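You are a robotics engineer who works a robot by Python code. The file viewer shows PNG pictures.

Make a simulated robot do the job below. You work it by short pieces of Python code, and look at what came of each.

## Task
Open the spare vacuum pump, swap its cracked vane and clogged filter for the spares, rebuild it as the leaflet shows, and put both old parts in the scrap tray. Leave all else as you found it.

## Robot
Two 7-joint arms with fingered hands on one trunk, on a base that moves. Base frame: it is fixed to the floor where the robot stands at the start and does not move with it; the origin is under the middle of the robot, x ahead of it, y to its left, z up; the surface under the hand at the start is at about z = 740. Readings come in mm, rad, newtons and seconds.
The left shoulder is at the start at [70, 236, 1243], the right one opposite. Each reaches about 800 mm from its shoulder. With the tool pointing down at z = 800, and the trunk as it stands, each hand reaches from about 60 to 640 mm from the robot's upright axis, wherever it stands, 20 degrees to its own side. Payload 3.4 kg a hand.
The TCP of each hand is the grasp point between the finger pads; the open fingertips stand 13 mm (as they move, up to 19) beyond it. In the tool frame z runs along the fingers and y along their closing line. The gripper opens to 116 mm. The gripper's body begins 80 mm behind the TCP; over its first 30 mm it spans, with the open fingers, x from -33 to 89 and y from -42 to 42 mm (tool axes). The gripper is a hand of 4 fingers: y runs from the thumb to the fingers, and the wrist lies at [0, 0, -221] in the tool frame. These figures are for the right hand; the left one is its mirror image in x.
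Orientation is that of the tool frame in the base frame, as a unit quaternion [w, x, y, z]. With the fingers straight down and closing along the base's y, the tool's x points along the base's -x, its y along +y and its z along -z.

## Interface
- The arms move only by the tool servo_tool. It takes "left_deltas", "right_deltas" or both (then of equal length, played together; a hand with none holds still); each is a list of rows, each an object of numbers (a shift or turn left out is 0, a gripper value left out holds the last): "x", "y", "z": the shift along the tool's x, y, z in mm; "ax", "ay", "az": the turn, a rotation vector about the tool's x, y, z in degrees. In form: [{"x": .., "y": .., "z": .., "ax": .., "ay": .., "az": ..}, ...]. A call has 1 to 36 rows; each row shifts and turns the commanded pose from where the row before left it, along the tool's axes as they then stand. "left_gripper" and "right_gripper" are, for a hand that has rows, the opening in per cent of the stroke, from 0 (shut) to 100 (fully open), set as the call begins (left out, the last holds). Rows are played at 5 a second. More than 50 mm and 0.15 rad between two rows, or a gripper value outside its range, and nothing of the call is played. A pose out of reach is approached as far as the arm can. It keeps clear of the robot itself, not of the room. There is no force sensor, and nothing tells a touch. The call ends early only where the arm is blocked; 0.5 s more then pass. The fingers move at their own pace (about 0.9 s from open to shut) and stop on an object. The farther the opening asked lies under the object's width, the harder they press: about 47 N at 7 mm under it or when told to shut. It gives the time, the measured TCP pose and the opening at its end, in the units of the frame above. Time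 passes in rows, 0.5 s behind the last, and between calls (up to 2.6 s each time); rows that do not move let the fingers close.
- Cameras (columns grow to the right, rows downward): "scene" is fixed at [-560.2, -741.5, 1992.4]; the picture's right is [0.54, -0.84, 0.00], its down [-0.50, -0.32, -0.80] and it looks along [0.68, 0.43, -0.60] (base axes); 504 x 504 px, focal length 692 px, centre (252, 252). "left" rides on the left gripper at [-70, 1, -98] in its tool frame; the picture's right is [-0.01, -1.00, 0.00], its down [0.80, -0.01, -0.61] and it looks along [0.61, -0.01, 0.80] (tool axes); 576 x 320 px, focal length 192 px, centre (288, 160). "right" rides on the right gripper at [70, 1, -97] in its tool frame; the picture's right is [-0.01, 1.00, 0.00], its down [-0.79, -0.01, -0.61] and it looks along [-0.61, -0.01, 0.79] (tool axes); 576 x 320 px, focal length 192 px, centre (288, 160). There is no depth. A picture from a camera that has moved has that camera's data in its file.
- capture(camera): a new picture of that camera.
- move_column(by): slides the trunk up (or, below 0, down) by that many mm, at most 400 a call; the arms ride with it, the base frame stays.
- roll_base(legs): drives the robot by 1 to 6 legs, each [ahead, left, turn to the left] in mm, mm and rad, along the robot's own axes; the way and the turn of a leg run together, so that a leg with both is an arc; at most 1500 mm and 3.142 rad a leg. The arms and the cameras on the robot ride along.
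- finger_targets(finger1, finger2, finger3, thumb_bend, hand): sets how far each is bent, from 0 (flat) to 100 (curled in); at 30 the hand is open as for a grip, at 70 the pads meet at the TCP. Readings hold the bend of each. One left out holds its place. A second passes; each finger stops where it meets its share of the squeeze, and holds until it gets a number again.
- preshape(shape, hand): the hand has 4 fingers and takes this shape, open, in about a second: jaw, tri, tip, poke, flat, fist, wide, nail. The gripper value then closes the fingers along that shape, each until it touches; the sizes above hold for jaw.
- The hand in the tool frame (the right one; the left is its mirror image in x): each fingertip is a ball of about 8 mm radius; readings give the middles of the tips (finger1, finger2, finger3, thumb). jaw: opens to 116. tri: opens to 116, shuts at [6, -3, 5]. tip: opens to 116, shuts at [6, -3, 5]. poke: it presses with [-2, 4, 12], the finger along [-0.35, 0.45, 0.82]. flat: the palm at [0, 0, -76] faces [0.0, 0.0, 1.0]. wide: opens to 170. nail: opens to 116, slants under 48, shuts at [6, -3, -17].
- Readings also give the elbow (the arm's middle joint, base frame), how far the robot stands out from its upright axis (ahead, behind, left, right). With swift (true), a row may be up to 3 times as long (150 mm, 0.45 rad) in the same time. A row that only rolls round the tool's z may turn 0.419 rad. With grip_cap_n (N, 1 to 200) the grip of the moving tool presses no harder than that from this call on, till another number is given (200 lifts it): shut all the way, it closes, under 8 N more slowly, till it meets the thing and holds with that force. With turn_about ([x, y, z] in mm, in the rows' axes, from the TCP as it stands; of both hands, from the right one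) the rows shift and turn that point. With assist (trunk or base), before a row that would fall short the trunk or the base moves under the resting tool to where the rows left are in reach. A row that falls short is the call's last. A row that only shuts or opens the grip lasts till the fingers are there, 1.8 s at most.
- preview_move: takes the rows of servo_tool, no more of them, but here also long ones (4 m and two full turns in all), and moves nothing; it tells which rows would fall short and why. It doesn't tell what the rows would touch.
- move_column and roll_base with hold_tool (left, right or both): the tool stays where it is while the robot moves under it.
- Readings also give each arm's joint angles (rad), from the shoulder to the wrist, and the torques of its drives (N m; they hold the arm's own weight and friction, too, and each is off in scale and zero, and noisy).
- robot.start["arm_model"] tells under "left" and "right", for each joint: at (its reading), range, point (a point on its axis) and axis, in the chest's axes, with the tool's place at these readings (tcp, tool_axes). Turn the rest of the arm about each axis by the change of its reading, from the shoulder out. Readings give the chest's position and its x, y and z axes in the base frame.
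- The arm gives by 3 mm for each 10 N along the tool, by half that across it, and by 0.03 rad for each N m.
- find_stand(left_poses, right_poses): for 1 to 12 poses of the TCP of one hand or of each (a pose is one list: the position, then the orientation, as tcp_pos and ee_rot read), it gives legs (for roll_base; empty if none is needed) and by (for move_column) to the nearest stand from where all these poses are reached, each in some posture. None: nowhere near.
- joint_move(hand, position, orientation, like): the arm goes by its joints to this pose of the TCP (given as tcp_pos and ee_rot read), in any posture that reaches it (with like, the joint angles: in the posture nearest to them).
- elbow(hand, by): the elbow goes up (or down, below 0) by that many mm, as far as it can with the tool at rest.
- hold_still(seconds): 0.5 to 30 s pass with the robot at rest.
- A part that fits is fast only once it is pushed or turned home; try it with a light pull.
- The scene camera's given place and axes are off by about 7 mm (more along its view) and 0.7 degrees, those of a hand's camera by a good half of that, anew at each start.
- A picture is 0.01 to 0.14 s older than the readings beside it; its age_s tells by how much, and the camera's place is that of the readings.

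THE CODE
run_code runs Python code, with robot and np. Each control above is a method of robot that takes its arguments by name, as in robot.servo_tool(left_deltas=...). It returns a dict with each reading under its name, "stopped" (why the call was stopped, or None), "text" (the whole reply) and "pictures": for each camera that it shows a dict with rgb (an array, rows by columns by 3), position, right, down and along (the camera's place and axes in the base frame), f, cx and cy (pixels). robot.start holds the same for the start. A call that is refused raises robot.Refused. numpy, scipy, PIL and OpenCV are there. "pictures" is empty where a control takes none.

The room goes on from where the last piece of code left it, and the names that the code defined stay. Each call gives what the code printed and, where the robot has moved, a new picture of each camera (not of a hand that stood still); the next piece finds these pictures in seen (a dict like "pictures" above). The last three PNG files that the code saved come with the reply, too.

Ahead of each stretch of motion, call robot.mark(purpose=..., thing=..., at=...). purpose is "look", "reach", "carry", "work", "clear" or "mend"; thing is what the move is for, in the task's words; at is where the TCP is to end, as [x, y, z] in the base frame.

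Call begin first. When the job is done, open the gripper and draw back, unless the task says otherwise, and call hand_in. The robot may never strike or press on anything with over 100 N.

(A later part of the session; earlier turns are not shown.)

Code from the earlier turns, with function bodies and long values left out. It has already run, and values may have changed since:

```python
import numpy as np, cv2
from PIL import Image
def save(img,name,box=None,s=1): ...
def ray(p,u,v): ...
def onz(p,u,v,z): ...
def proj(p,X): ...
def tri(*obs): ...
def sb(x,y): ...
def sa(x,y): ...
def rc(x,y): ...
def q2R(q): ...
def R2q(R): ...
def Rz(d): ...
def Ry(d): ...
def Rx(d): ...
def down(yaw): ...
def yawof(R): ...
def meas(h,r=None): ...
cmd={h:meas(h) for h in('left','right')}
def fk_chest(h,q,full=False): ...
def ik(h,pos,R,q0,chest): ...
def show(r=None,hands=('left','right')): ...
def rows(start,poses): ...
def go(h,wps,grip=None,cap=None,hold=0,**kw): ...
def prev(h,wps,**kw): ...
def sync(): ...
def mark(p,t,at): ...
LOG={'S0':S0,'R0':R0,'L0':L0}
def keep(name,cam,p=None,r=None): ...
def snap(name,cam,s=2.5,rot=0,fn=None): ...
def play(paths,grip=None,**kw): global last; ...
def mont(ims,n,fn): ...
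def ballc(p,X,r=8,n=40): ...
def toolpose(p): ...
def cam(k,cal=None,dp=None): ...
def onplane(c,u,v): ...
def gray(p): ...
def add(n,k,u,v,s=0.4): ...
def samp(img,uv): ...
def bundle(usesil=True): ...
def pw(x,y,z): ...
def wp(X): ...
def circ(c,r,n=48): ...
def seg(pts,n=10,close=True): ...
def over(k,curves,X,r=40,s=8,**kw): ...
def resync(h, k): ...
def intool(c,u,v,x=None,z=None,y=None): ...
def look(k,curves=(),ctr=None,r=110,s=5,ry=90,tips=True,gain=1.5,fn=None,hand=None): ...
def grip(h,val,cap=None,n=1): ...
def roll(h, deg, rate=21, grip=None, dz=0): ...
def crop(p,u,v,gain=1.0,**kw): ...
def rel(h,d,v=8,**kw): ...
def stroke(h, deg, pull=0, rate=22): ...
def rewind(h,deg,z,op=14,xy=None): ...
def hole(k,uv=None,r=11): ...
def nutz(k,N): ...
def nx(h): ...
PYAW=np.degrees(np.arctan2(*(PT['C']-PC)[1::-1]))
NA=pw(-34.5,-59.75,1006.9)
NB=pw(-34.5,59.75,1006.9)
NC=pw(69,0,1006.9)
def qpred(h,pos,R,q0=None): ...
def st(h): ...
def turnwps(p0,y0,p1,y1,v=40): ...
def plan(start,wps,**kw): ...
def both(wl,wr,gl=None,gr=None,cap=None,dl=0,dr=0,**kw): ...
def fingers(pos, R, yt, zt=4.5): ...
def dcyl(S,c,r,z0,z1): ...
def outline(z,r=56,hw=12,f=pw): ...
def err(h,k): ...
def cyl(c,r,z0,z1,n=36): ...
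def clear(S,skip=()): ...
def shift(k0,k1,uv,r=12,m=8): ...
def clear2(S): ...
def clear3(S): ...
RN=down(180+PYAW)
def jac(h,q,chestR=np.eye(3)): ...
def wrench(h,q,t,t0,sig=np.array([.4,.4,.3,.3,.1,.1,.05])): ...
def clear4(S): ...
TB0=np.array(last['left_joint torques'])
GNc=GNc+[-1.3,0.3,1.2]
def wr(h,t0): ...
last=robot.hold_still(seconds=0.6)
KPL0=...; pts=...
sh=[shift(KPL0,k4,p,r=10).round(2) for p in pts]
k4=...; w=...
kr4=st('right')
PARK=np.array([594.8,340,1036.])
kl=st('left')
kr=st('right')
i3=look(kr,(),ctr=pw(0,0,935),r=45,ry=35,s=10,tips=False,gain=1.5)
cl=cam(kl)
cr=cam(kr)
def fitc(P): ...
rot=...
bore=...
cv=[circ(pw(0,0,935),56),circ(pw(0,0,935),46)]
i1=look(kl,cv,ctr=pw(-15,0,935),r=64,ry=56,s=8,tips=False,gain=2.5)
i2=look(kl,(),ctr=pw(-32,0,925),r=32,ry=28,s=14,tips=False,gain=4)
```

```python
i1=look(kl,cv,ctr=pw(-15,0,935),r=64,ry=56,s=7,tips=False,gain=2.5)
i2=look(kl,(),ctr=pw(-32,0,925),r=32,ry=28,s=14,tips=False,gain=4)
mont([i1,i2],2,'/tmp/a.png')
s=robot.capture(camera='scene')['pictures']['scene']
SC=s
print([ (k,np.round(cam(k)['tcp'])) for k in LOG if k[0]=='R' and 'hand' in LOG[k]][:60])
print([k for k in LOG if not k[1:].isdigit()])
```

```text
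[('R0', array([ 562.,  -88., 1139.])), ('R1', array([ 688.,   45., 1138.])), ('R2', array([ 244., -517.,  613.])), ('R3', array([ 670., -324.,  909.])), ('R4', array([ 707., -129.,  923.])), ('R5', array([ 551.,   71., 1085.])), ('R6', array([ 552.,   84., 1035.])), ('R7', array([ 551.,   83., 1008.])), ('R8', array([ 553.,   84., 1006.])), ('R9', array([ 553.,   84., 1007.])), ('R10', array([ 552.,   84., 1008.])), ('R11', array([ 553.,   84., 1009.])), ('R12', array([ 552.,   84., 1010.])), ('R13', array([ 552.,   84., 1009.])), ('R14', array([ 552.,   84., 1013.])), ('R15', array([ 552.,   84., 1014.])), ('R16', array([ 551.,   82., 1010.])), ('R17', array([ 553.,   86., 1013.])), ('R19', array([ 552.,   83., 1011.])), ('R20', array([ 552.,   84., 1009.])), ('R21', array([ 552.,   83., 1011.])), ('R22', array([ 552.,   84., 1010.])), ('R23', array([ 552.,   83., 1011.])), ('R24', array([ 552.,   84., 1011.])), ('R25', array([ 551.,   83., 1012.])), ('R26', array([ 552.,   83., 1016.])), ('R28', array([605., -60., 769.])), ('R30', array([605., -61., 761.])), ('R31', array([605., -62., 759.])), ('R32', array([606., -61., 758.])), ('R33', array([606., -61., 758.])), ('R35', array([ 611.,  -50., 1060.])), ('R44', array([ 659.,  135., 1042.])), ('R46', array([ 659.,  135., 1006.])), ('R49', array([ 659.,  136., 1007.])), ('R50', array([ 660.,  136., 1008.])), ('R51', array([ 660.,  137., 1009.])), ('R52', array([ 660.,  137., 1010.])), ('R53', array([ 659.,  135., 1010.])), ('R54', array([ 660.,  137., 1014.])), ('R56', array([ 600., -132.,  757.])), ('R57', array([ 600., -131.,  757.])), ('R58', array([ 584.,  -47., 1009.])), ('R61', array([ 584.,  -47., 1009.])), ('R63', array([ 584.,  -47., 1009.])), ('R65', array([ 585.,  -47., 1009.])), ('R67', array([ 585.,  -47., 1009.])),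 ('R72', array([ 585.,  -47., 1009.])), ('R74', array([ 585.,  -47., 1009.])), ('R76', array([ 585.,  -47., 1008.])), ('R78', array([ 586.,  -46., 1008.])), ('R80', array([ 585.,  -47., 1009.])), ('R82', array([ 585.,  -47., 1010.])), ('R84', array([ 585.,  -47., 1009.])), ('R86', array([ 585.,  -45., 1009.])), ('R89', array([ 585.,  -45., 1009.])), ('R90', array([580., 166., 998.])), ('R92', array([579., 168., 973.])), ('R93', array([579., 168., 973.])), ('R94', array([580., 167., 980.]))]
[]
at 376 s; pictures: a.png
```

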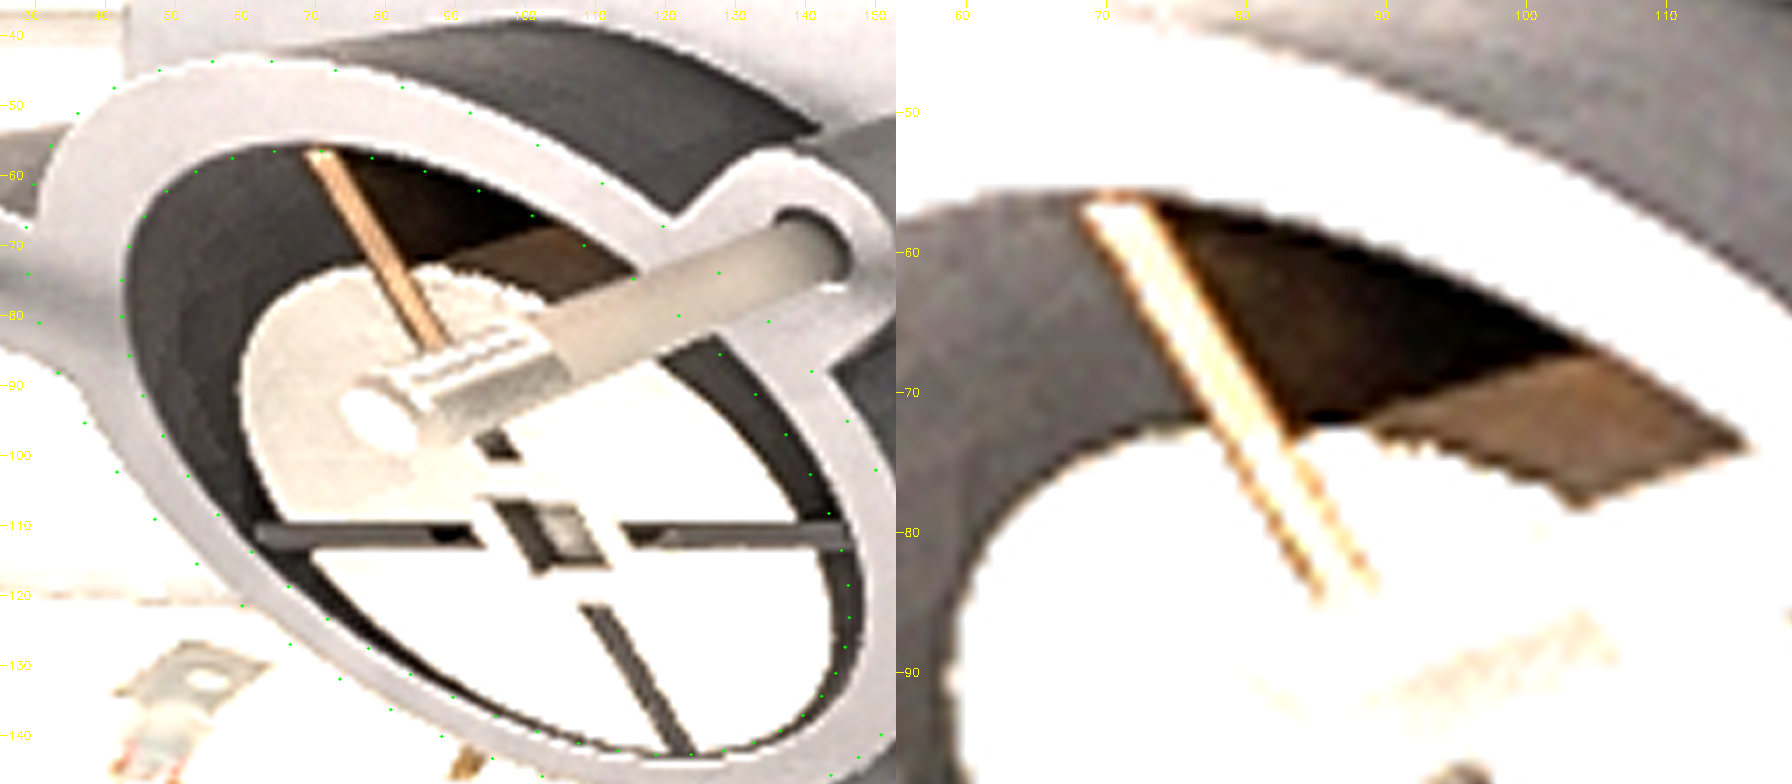

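```python
for n,q in (('a','R3'),('b','R4')):
    Image.fromarray(cam(q)['rgb'][::-1,::-1]).resize((1728,960),Image.LANCZOS).save(f'/tmp/{n}.png')
Image.fromarray(SC['rgb'][180:370,280:470]).resize((1520,1520),Image.LANCZOS).save('/tmp/c.png')
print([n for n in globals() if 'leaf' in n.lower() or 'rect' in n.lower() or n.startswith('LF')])
```

```text
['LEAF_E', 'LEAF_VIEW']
at 376 s; pictures: a.png, b.png, c.png
```

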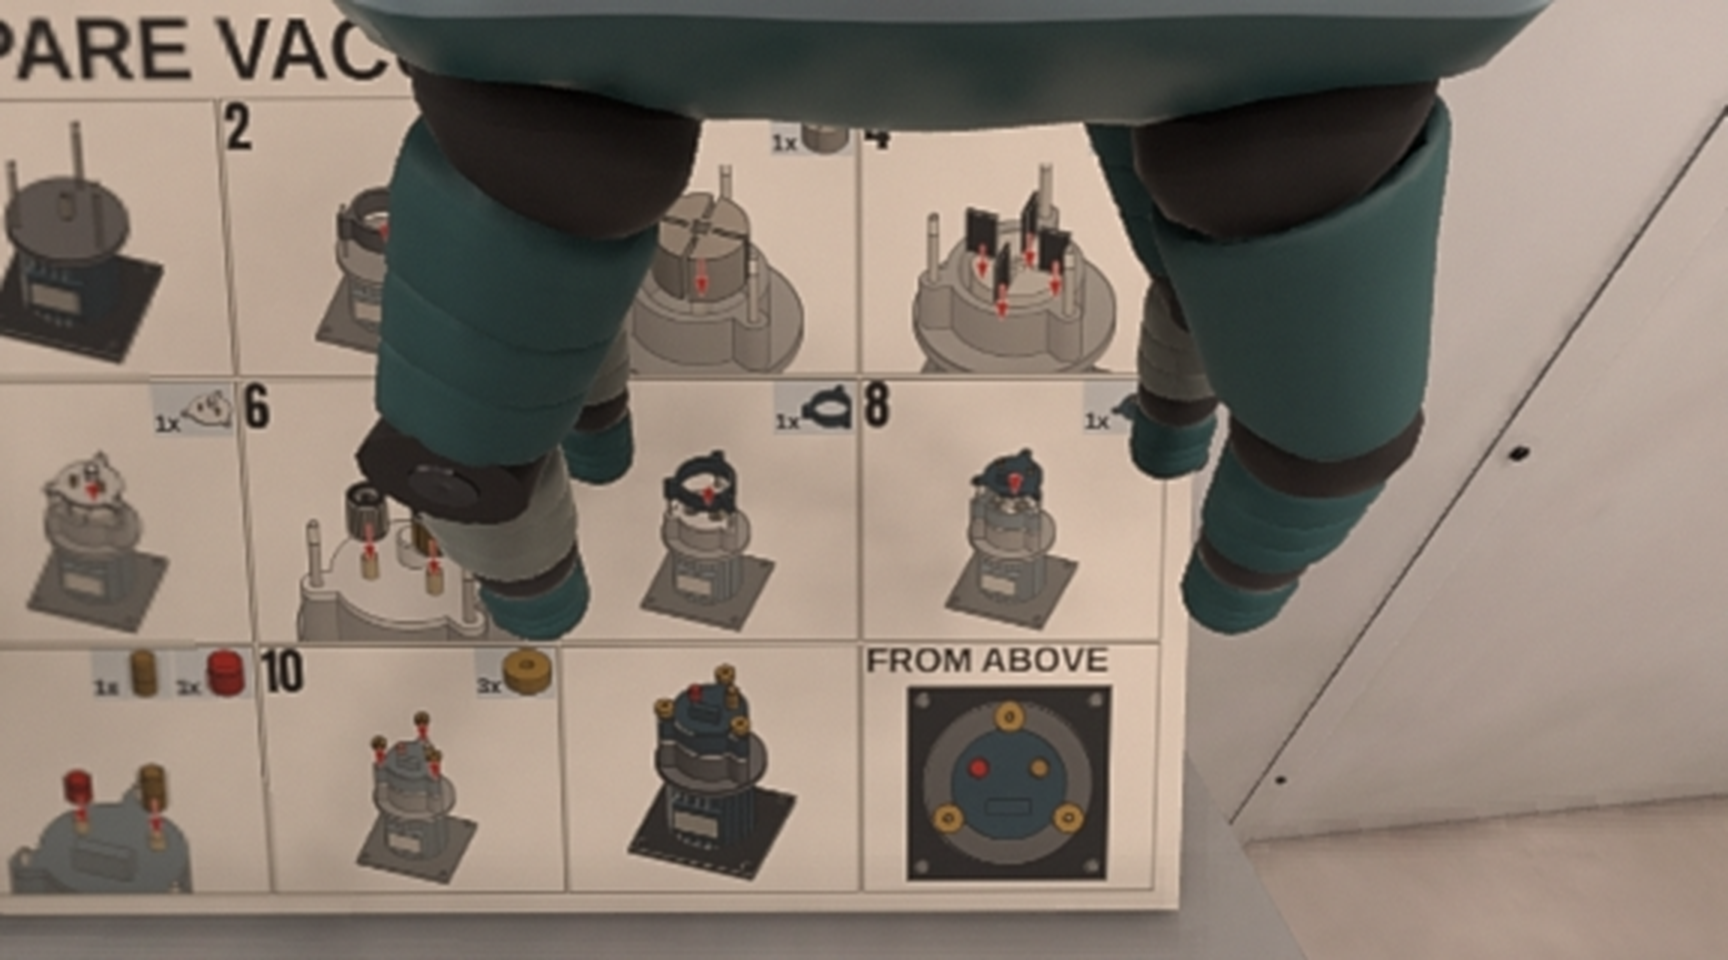

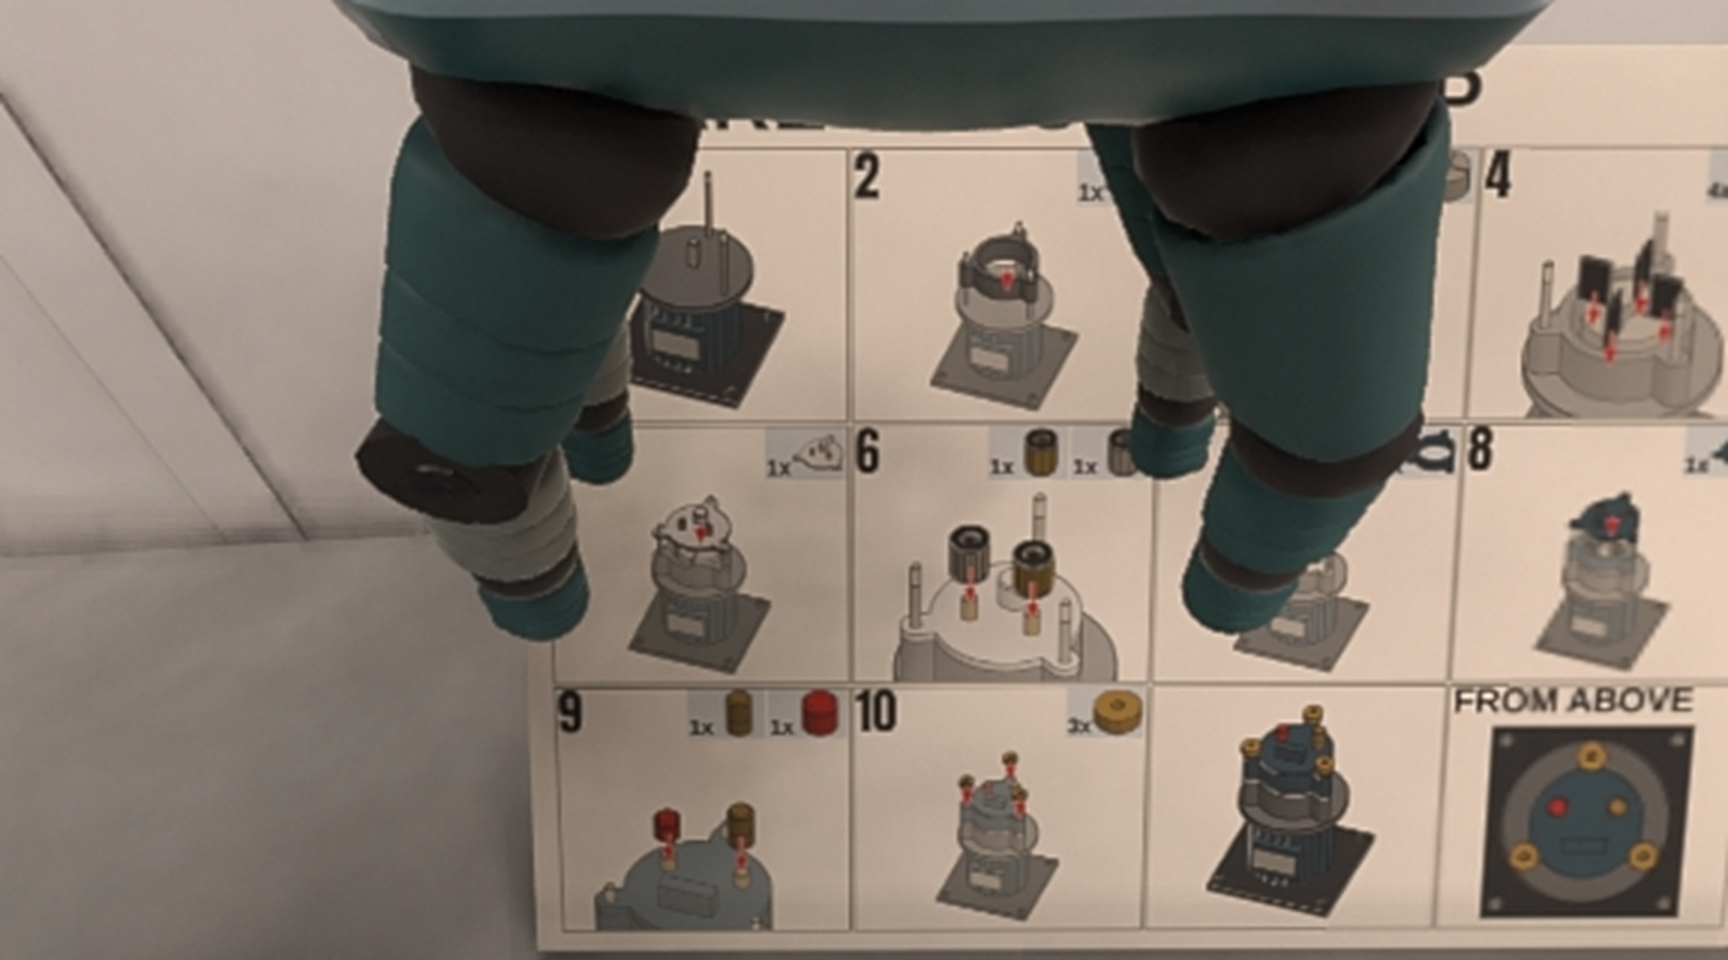

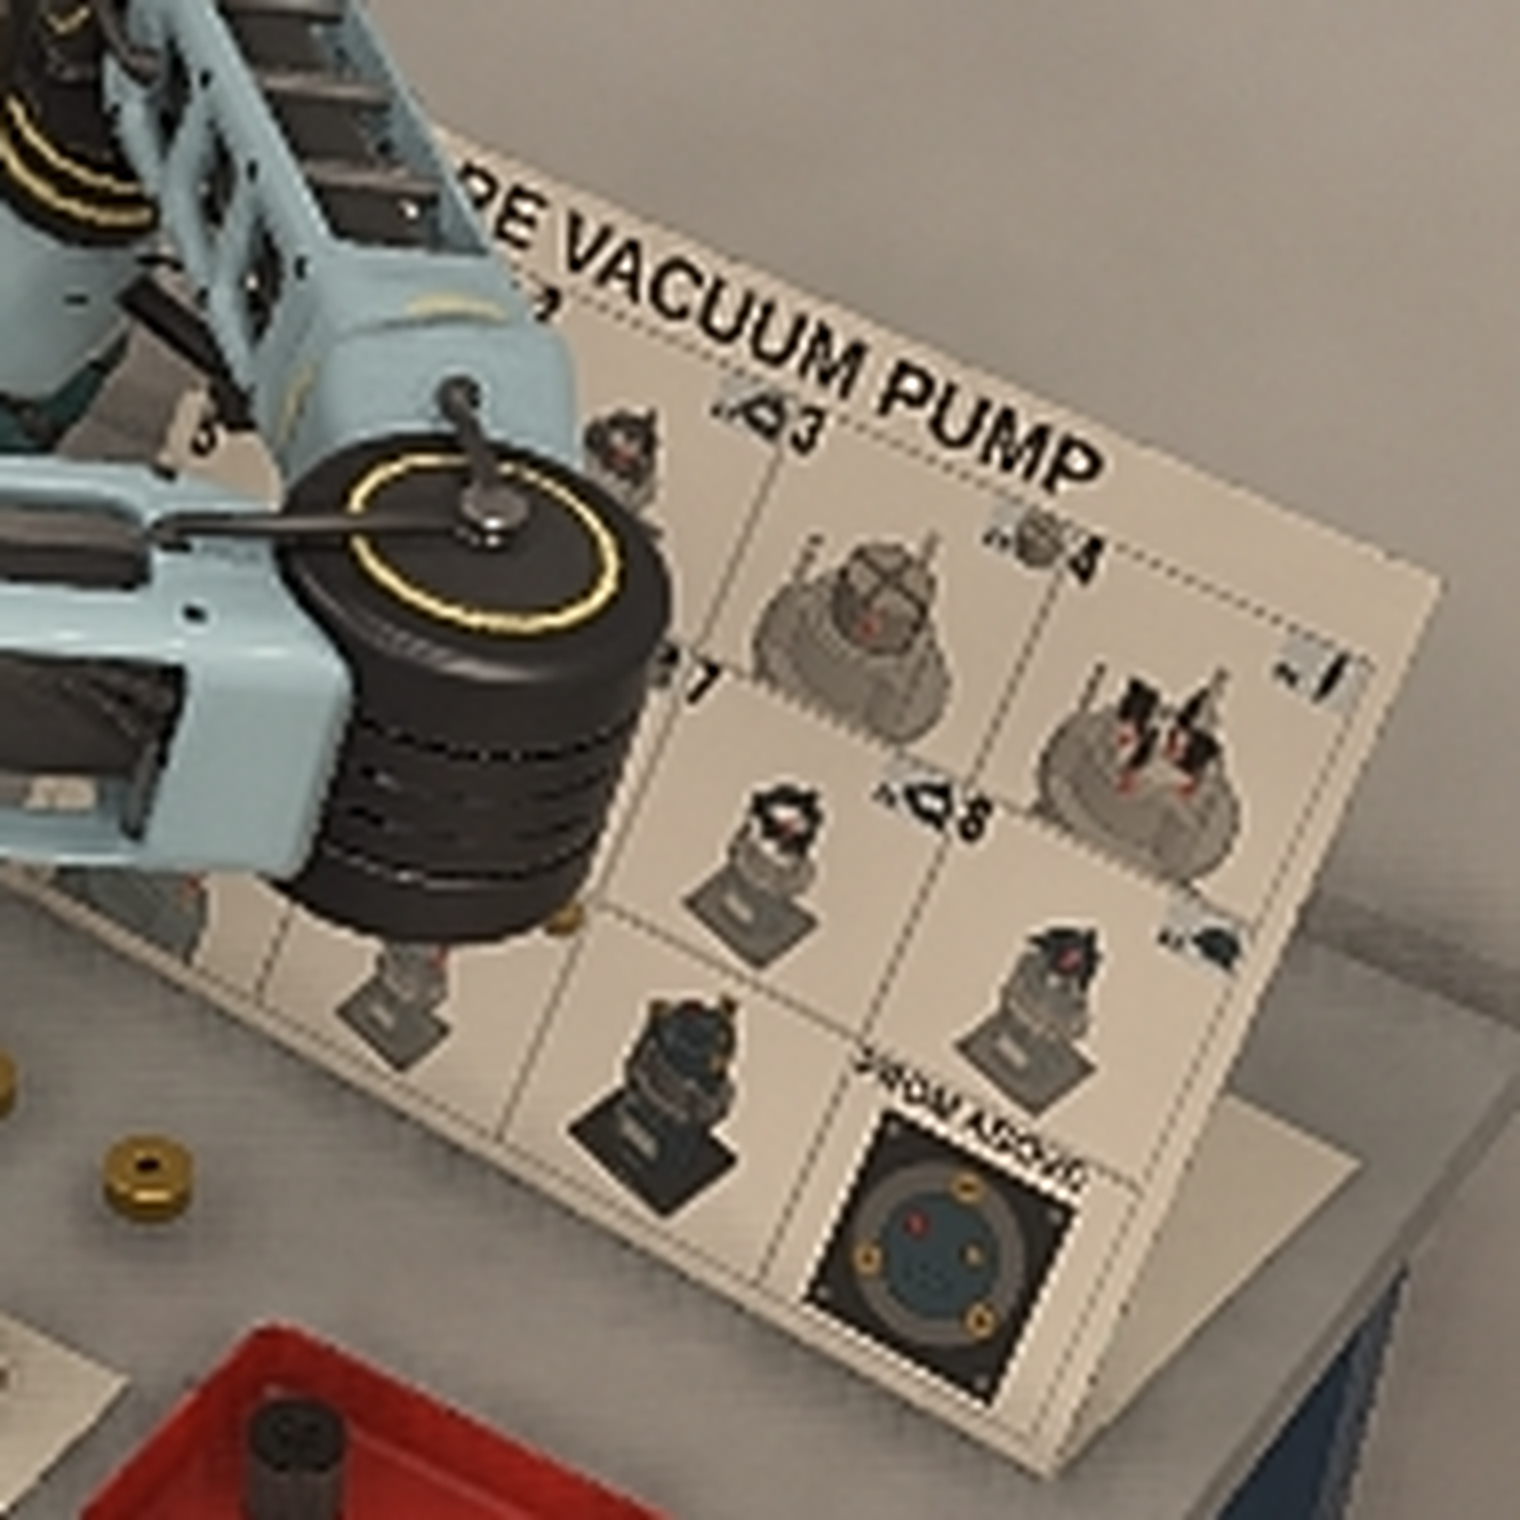

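```python
RV=down(180+PYAW)
GV=pw(-38.7-19,0,938)
def clearS(S): return {n:round(float(dcyl(S,c_,4,900,1002)),1) for n,c_ in dict(A=NA,B=NB,C=NC).items()}
for yt in (20,15,8): print(yt,[clearS(fingers(GV+[0,0,dz],RV,yt)) for dz in (0,30)])
wps=[(np.array([545,60,1035.]),down(140),28),(np.r_[GV[:2],1025],RV,20),(np.r_[GV[:2],972],RV,12)]
prev('right',wps)
mark('reach','cracked vane',GV)
go('right',wps,grip=13,cap=6)
kr=st('right');kl=st('left')
print([shift(KPL0,kl,p,r=10).round(2) for p in pts[:4]])
cv=[circ(pw(0,0,935),56),circ(pw(0,0,935),46),circ(pw(7,0,934.5),38.5)]
look(kr,cv,ctr=pw(-10,0,935),r=110,ry=80,s=8,tips=False,gain=1.2,fn='/tmp/a.png');
```

```text
20 [{'A': 2.6, 'B': 2.6, 'C': 97.2}, {'A': 3.7, 'B': 3.7, 'C': 97.7}]
15 [{'A': 5.3, 'B': 5.3, 'C': 96.9}, {'A': 5.8, 'B': 5.8, 'C': 96.9}]
8 [{'A': 10.0, 'B': 10.0, 'C': 96.2}, {'A': 10.3, 'B': 10.3, 'C': 96.2}]
every row is in reach
right fingertips at the last pose, as now bent (base frame): [[549.0, 112.0, 966.0], [511.0, 115.0, 966.0], [515.0, 177.0, 965.0], [553.0, 174.0, 965.0]]
R179 tcp [532.5  143.54 969.83] err [-0.32 -1.36 -2.17] tau [11.48  0.5   6.95  0.88 -0.1  -0.07 -0.2 ] w 14.7 tips [[18.8, 14.2, 4.9], [-19.5, 15.4, 4.8], [-19.0, -15.2, 5.0], [18.9, -16.7, 4.4]]
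L180 tcp [ 594.78  341.81 1037.41] err [-0.02  1.81  1.41] tau [12.79 -0.11 10.17  0.33  0.05  0.03  0.  ] w 39.8 tips [[-18.8, 35.0, 5.7], [18.9, 16.5, 4.6], [18.8, -14.4, 3.9], [-18.8, -34.1, 3.9]]
[array([ 0.05, -0.66,  0.88]), array([-0.14, -0.15,  0.96]), array([0.88, 0.14, 0.43]), array([ 0.81, -0.63,  0.94])]
at 382 s; pictures: scene, right, a.png
```

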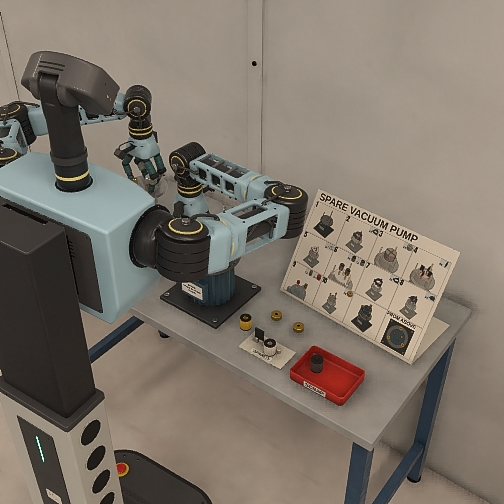

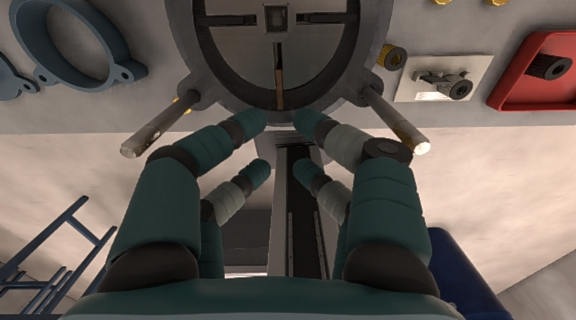

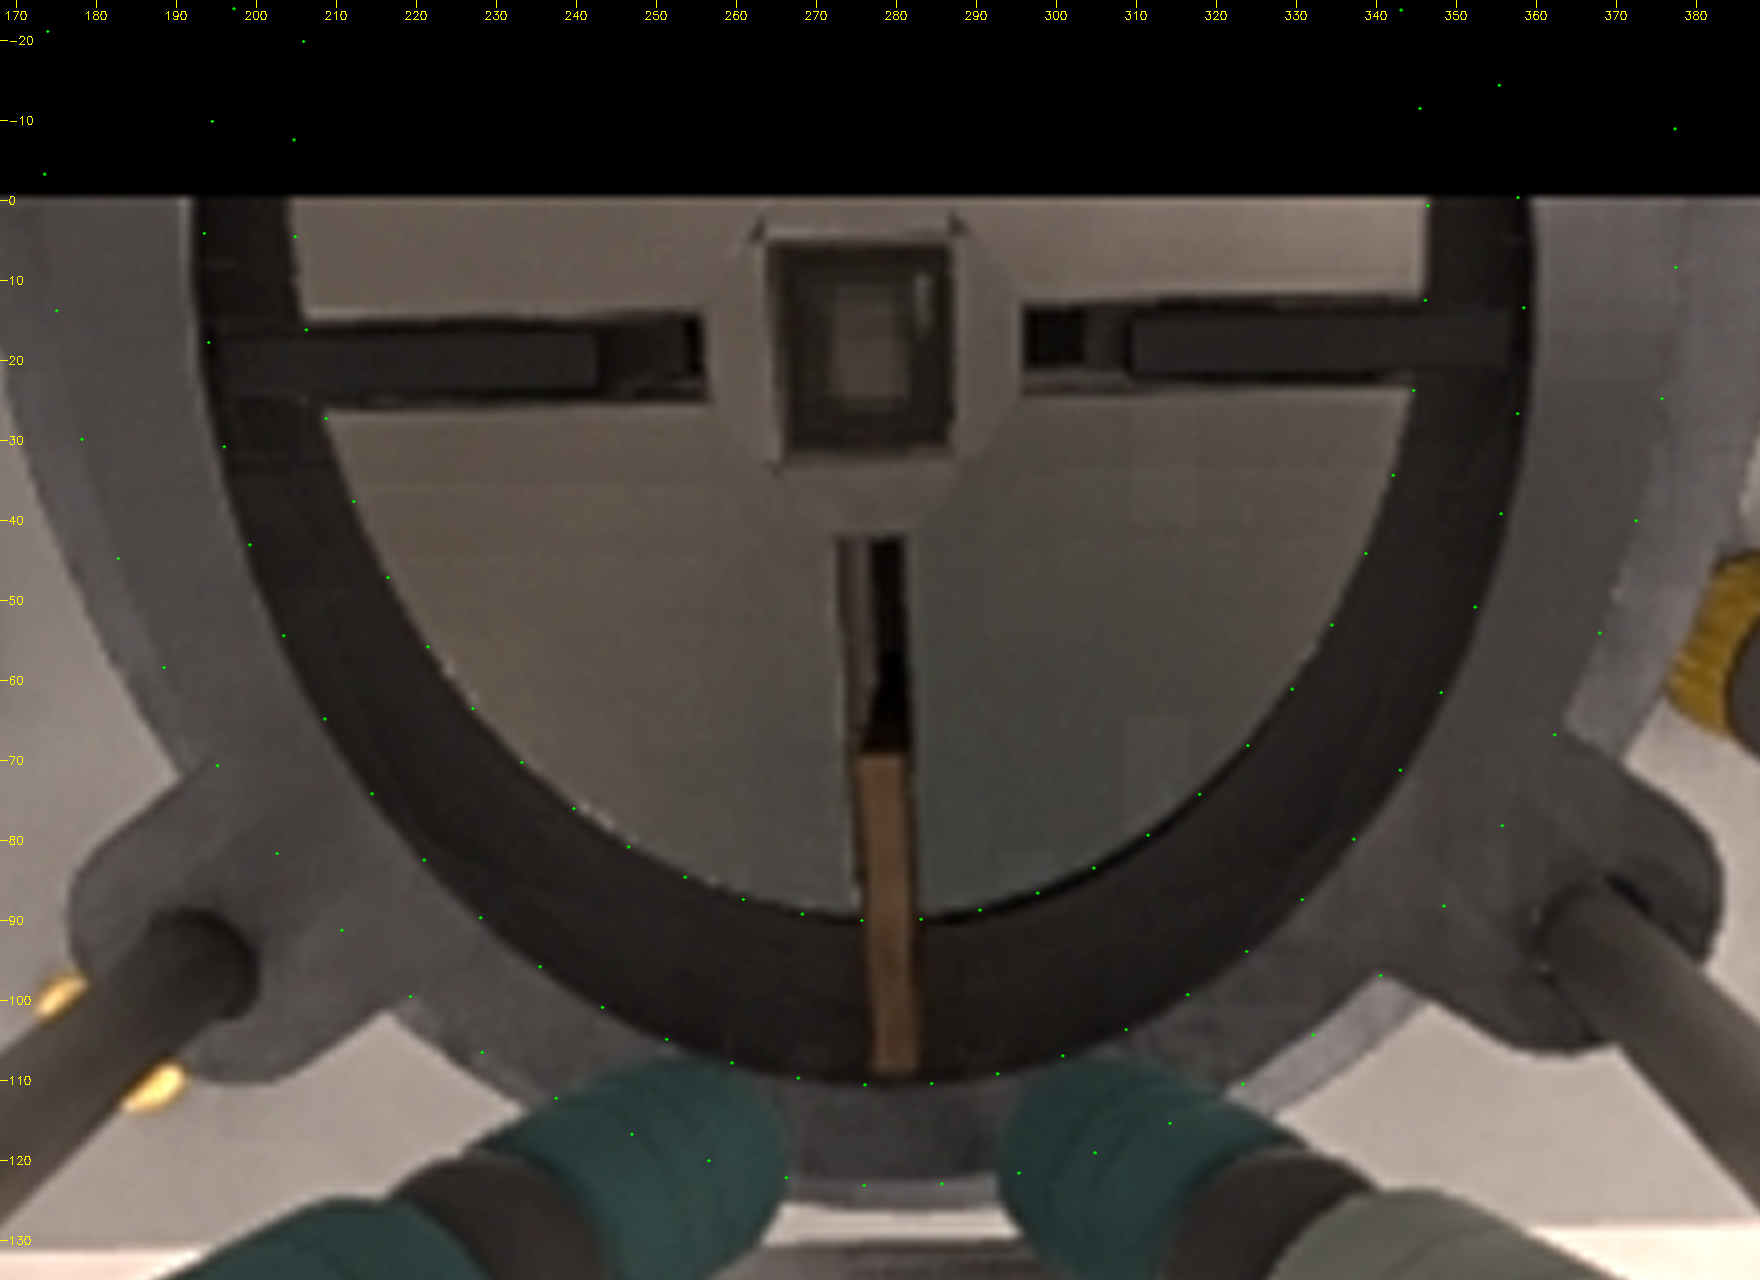

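```python
KROT=kr;c=cam(kr)
for n,p,z in (('slot end L',(272.6,42),934.5),('slot end R',(281.2,42),934.5),('slot mouth L',(275,89),934.5),('slot mouth R',(283.3,89),934.5),('vane in L',(275.3,69.2),934.5),('vane in R',(281.6,69.2),934.5),('vane out L',(277,109.2),934.5),('vane out R',(283,109.2),934.5),('rotor edge',(272,89.2),934.5),('bore',(279,111),935),('outer',(279,122.5),935),('boreL',(192,10),935),('boreR',(360,10),935),('rotL',(205.5,14),934.5),('rotR',(346.3,12),934.5),('vL in',(242.6,19.5),934.5),('vL out',(195,21),934.5),('vR in',(309.5,18),934.5),('vR out',(357,17),934.5),('sl',(256,19.5),934.5),('sr',(296,18.5),934.5)):
    print(n,wp(onz(c,*p,z)))
ims=[]
SV=np.array([505,-78,768.])
for q in ('R28','R56','R151','R179','R98','R102'):
    cc=cam(q);d=np.linalg.norm(cc['position']-SV);r=int(40*192/d*1.3)
    ims.append(look(q,(),ctr=SV,r=r,ry=r,s=300/r,tips=False,gain=1.6))
mont(ims,3,'/tmp/a.png')
```

```text
slot end L [ -3.47   2.63 934.5 ]
slot end R [ -3.54  -2.45 934.5 ]
slot mouth L [-30.75   2.7  934.5 ]
slot mouth R [-30.84  -2.91 934.5 ]
vane in L [-18.35   1.83 934.5 ]
vane in R [-18.41  -2.18 934.5 ]
vane out L [-45.11   2.04 934.5 ]
vane out R [-45.18  -2.29 934.5 ]
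rotor edge [-30.85   4.74 934.5 ]
bore [-46.29   0.63 935.  ]
outer [-55.42   1.02 935.  ]
boreL [ 12.07  45.23 935.  ]
boreR [ 10.71 -45.61 935.  ]
rotL [ 10.25  38.58 934.5 ]
rotR [  9.96 -38.47 934.5 ]
vL in [  7.51  18.64 934.5 ]
vL out [  7.23  45.29 934.5 ]
vR in [  7.62 -18.52 934.5 ]
vR out [  7.67 -44.76 934.5 ]
sl [  7.4   11.19 934.5 ]
sr [  7.51 -11.05 934.5 ]
at 382 s; pictures: a.png
```

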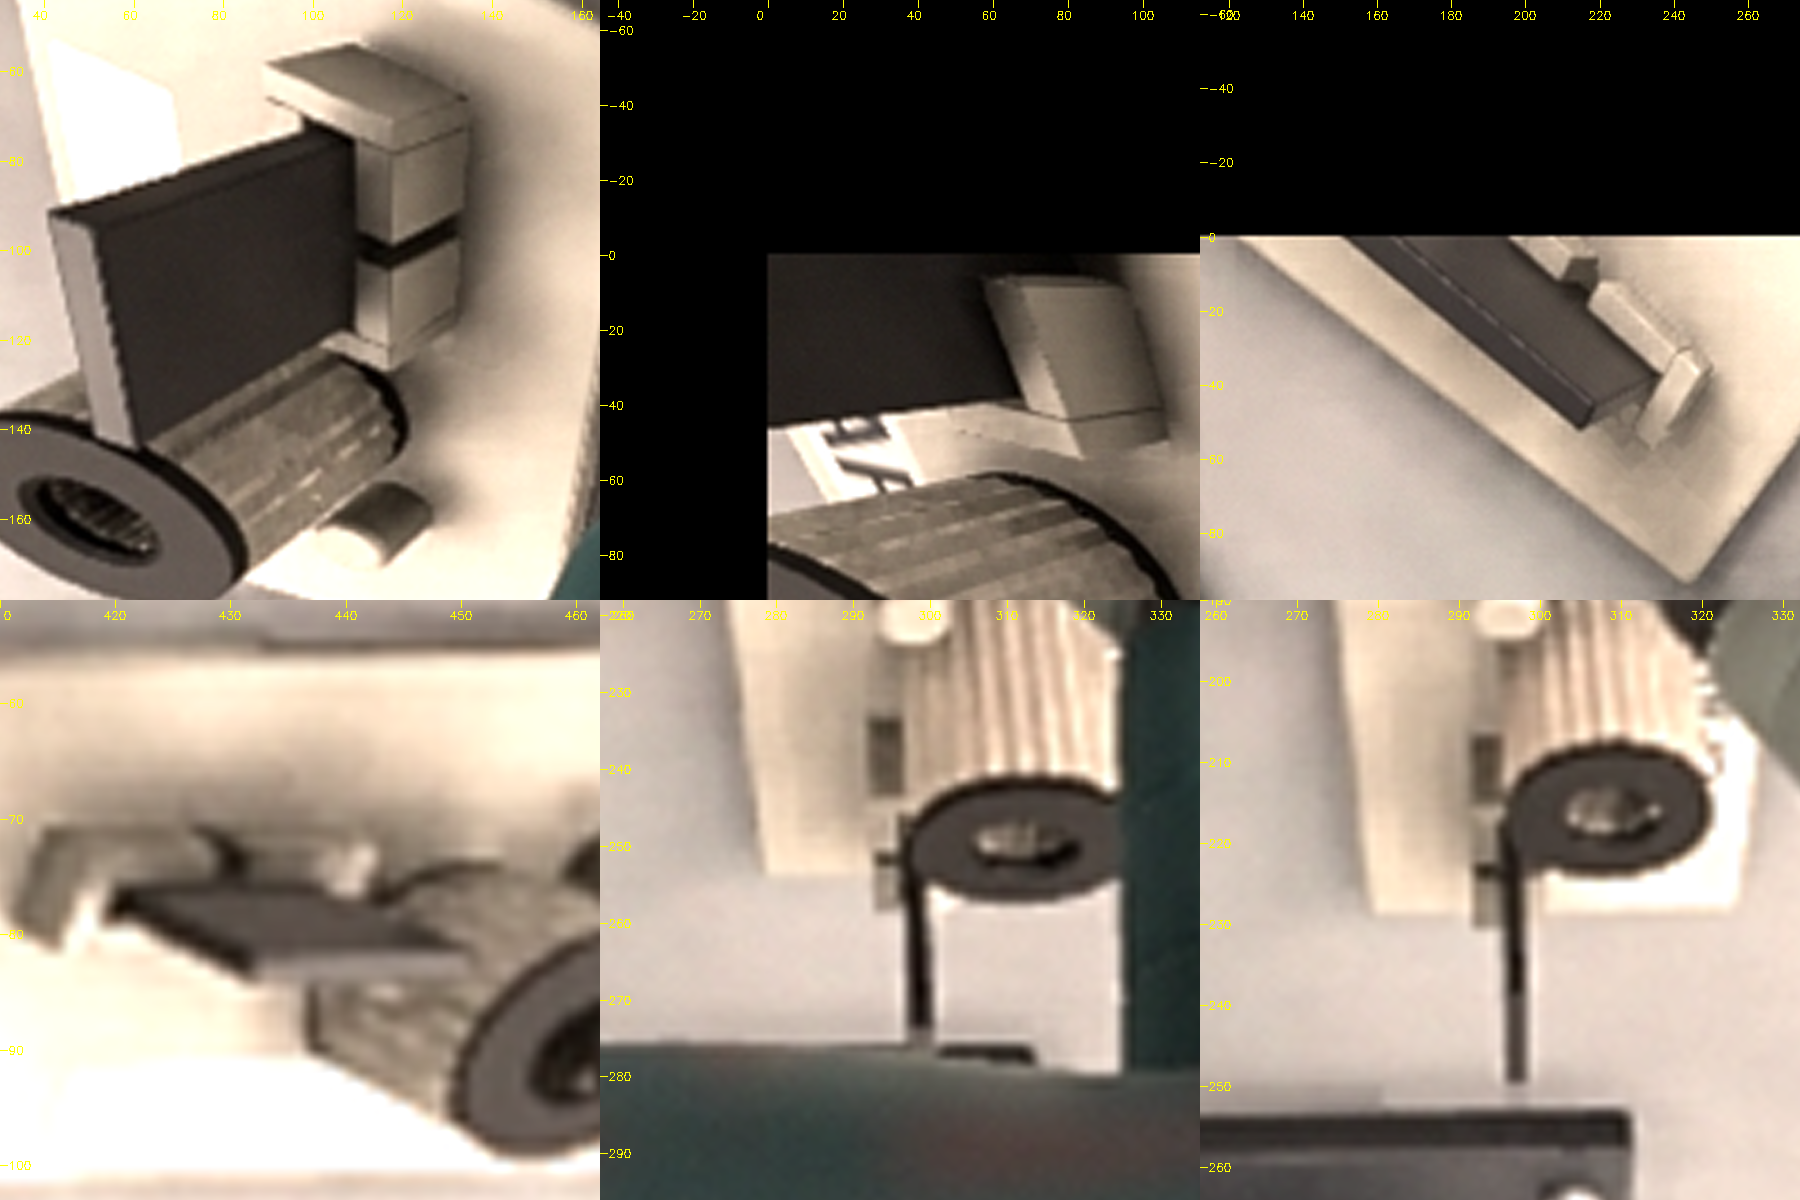

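```python
GV=pw(-56.4,-0.15,938.4)
e_=err('right',kr)
go('right',[(GV+[0,0,11]-e_,RV)],grip=6.5,v=7,hold=1)
kr=st('right');TR0=np.array(last['right_joint torques']);c=cam(kr)
for t in c['tips']: print(wp(c['tcp']+c['R']@t))
def rect(x0,x1,y0,y1,z,n=14): return np.array([pw(x,y,z) for x in np.linspace(x0,x1,n) for y in (y0,y1)])
ROT=[circ(pw(0,0,935),46,96),circ(pw(7.5,0,934.5),38.4,96),rect(-3.5,-30.8,-2.65,2.65,934.5)]
look(kr,ROT,ctr=pw(-28,0,935),r=70,ry=55,s=10,tips=True,gain=1.5,fn='/tmp/a.png');
```

```text
R181 tcp [534.65 143.67 950.64] err [ 0.23 -2.35 -0.93] tau [11.27  0.61  6.61  1.07 -0.11 -0.08 -0.13] w 7.3 tips [[19.0, 11.8, 5.1], [-18.4, 12.4, 4.0], [-18.8, -12.3, 4.0], [19.5, -11.7, 5.3]]
[-36.82 -12.97 945.59]
[-74.22 -13.44 946.63]
[-74.54  11.26 946.58]
[-36.24  10.53 945.34]
at 383 s; pictures: scene, right, a.png
```

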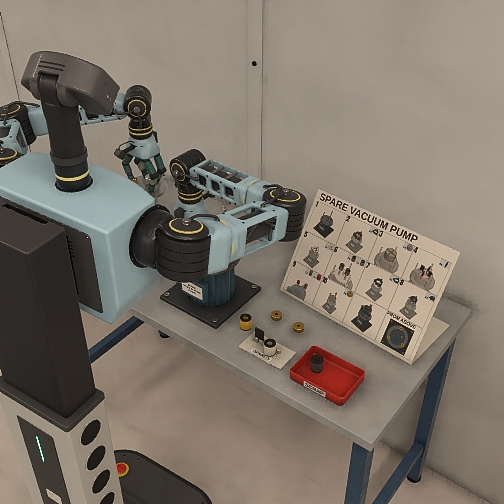

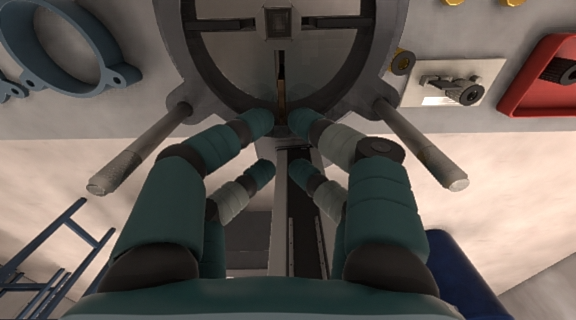

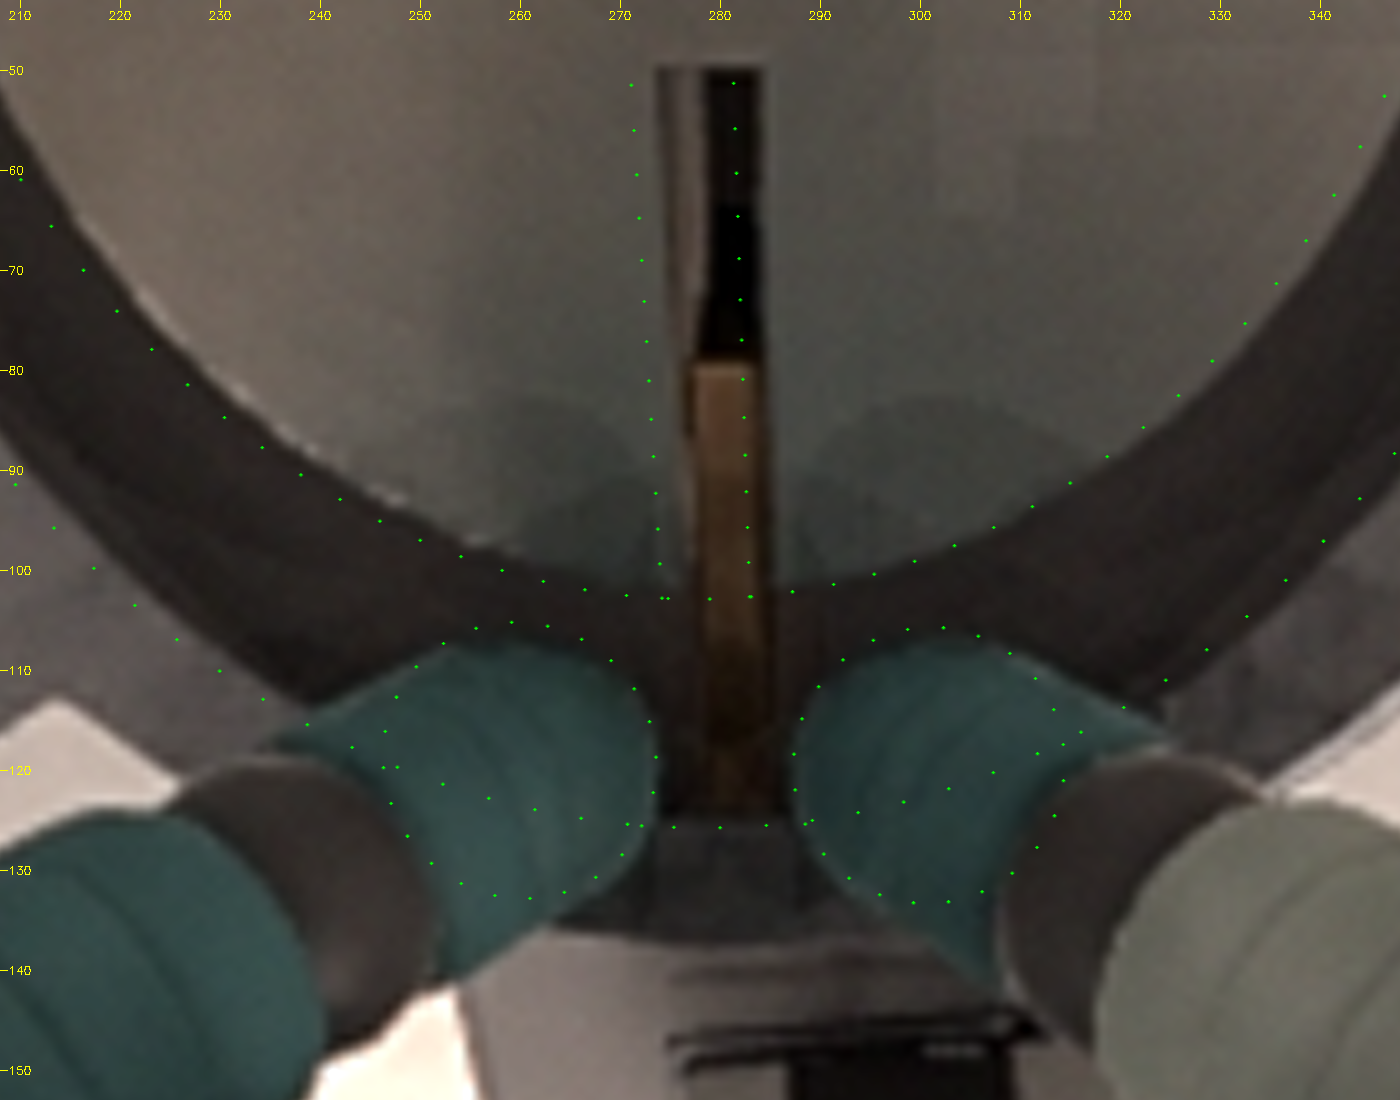

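```python
try: rel('right',[-0.4,-0.2,-12.0],v=4)
except RuntimeError as ex: print(ex)
kr=st('right');c=cam(kr);print(wr('right',TR0));kl=st('left')
for t in c['tips']: print(wp(c['tcp']+c['R']@t))
i1=look(kr,(),ctr=pw(-28,0,935),r=60,ry=50,s=8,tips=False,gain=1.8)
i2=look(kl,(),ctr=pw(-38,0,945),r=55,ry=50,s=8,tips=False,gain=1.8)
mont([i1,i2],2,'/tmp/a.png')
```

```text
R182 tcp [533.46 144.63 938.31] err [-0.56 -1.2  -1.26] tau [10.7  -0.02  6.32  1.44  0.36  0.09 -0.13] w 7.3 tips [[18.9, 11.0, 4.9], [-18.4, 12.4, 4.0], [-18.8, -12.3, 4.0], [19.0, -10.3, 5.2]]
[ 2.02  0.24 -0.18  0.03 -0.03  0.  ]
L183 tcp [ 594.88  341.81 1037.31] err [0.08 1.81 1.31] tau [12.94  0.6  10.27  0.27  0.04  0.03 -0.02] w 39.8 tips [[-18.8, 35.0, 5.7], [18.9, 16.5, 4.6], [18.8, -14.4, 3.9], [-18.8, -34.1, 3.9]]
[-38.14 -11.28 933.5 ]
[-75.45 -12.6  934.26]
[-75.8   12.1  934.21]
[-38.    10.02 933.16]
at 384 s; pictures: scene, right, a.png
```

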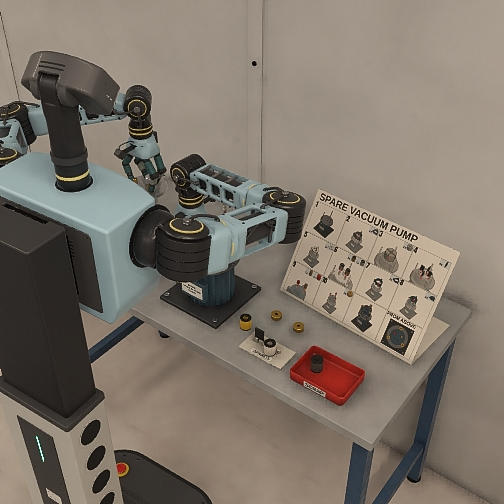

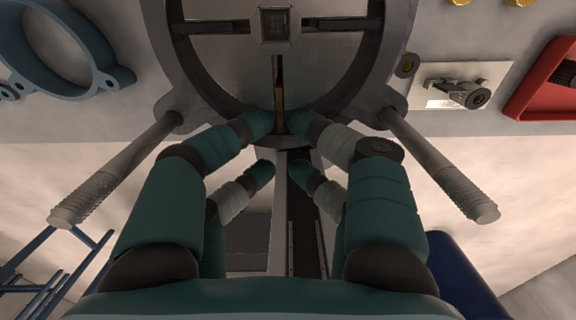

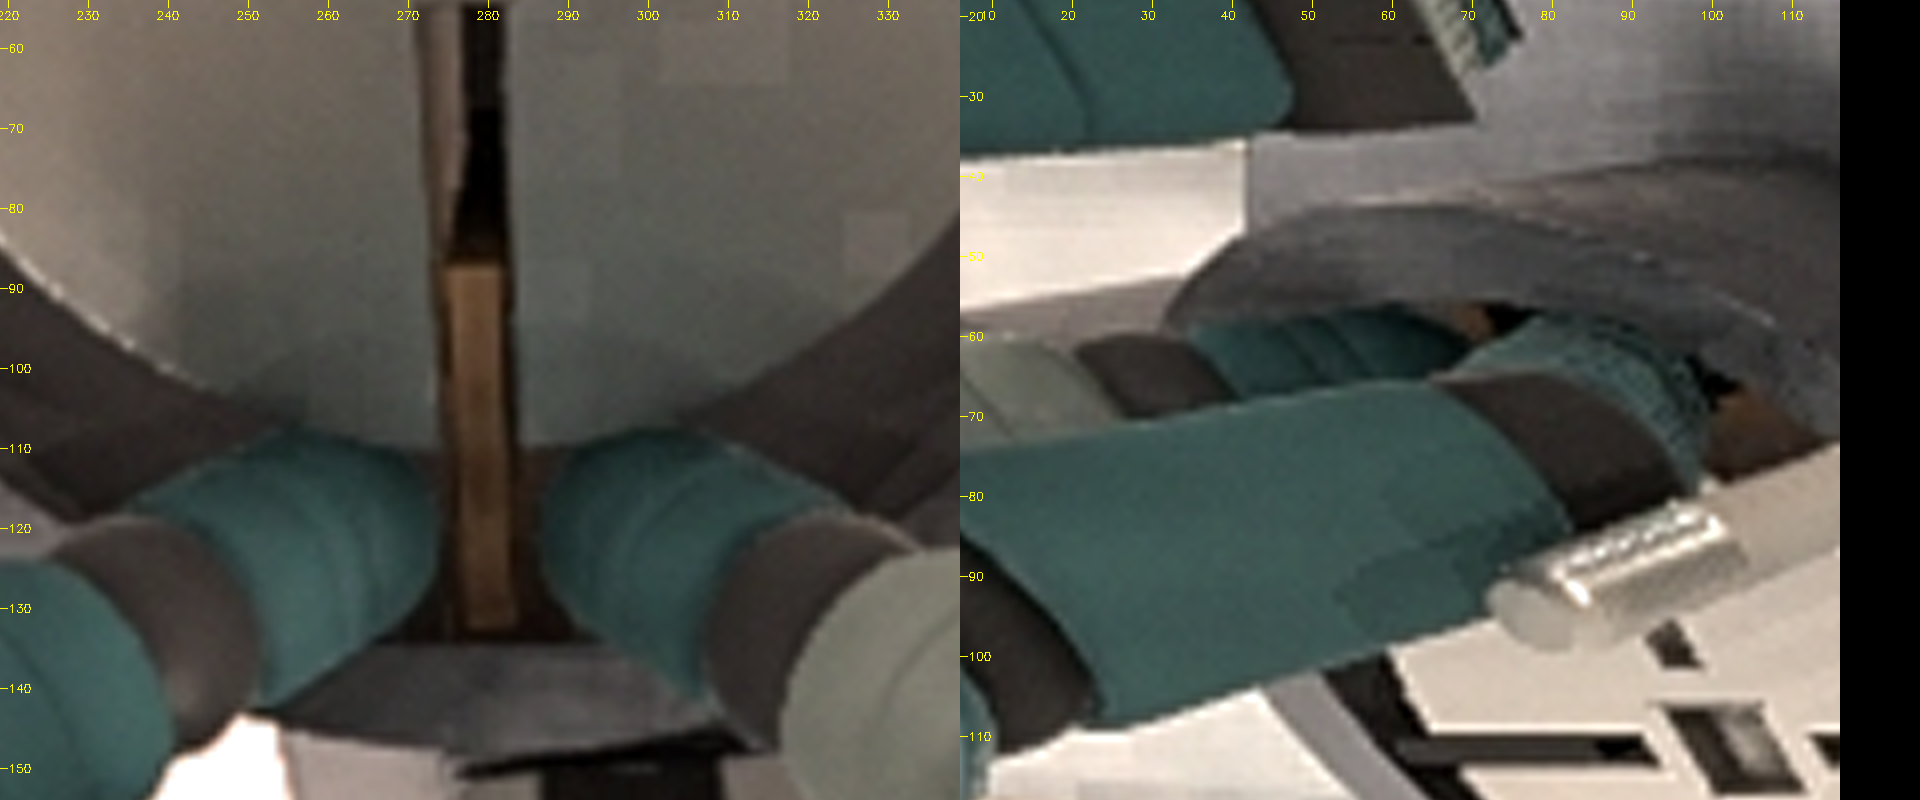

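```python
try:
    rel('right',[0.9,0,-2.0],v=2)
    go('right',[cmd['right']],grip=0,cap=5,hold=4)
except RuntimeError as ex: print(ex)
k1=st('right');print(wr('right',TR0))
mark('carry','cracked vane',cmd['right'][0]+[0,0,85])
try: rel('right',[0,0,16],v=5)
except RuntimeError as ex: print(ex)
k2=st('right');print(wr('right',TR0));kl=st('left')
i0=look(k1,(),ctr=pw(-28,0,935),r=55,ry=50,s=6,tips=False,gain=1.8)
i1=look(k2,(),ctr=pw(-28,0,940),r=55,ry=50,s=6,tips=False,gain=1.8)
i2=look(kl,(),ctr=pw(-38,0,945),r=55,ry=50,s=6,tips=False,gain=1.8)
mont([i0,i1,i2],3,'/tmp/a.png')
```

```text
R184 tcp [534.25 145.22 936.91] err [-0.68 -0.6  -0.66] tau [12.15  0.17  7.26  0.57 -0.28 -0.07 -0.14] w 5.3 tips [[19.0, 8.2, 3.9], [-18.9, 7.0, 3.4], [-19.5, -7.5, 2.8], [19.5, -10.0, 3.5]]
[-1.02 -0.33 -1.64  0.08 -0.04 -0.01]
R185 tcp [532.85 142.58 952.55] err [-2.07 -3.24 -1.01] tau [12.41 -0.41  7.32  0.56 -0.02  0.06 -0.21] w 4.6 tips [[19.0, 8.2, 3.9], [-18.9, 7.0, 3.4], [-19.5, -7.5, 2.8], [18.6, -9.2, 4.0]]
[-0.19 -0.17 -2.76  0.12 -0.1  -0.07]
L186 tcp [ 594.54  341.81 1037.46] err [-0.26  1.81  1.46] tau [12.8   0.04 10.05  0.08  0.    0.05 -0.04] w 40.2 tips [[-18.8, 35.0, 5.7], [18.9, 16.5, 4.6], [18.8, -14.4, 3.9], [-18.8, -34.1, 3.9]]
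at 388 s; pictures: scene, right, a.png
```

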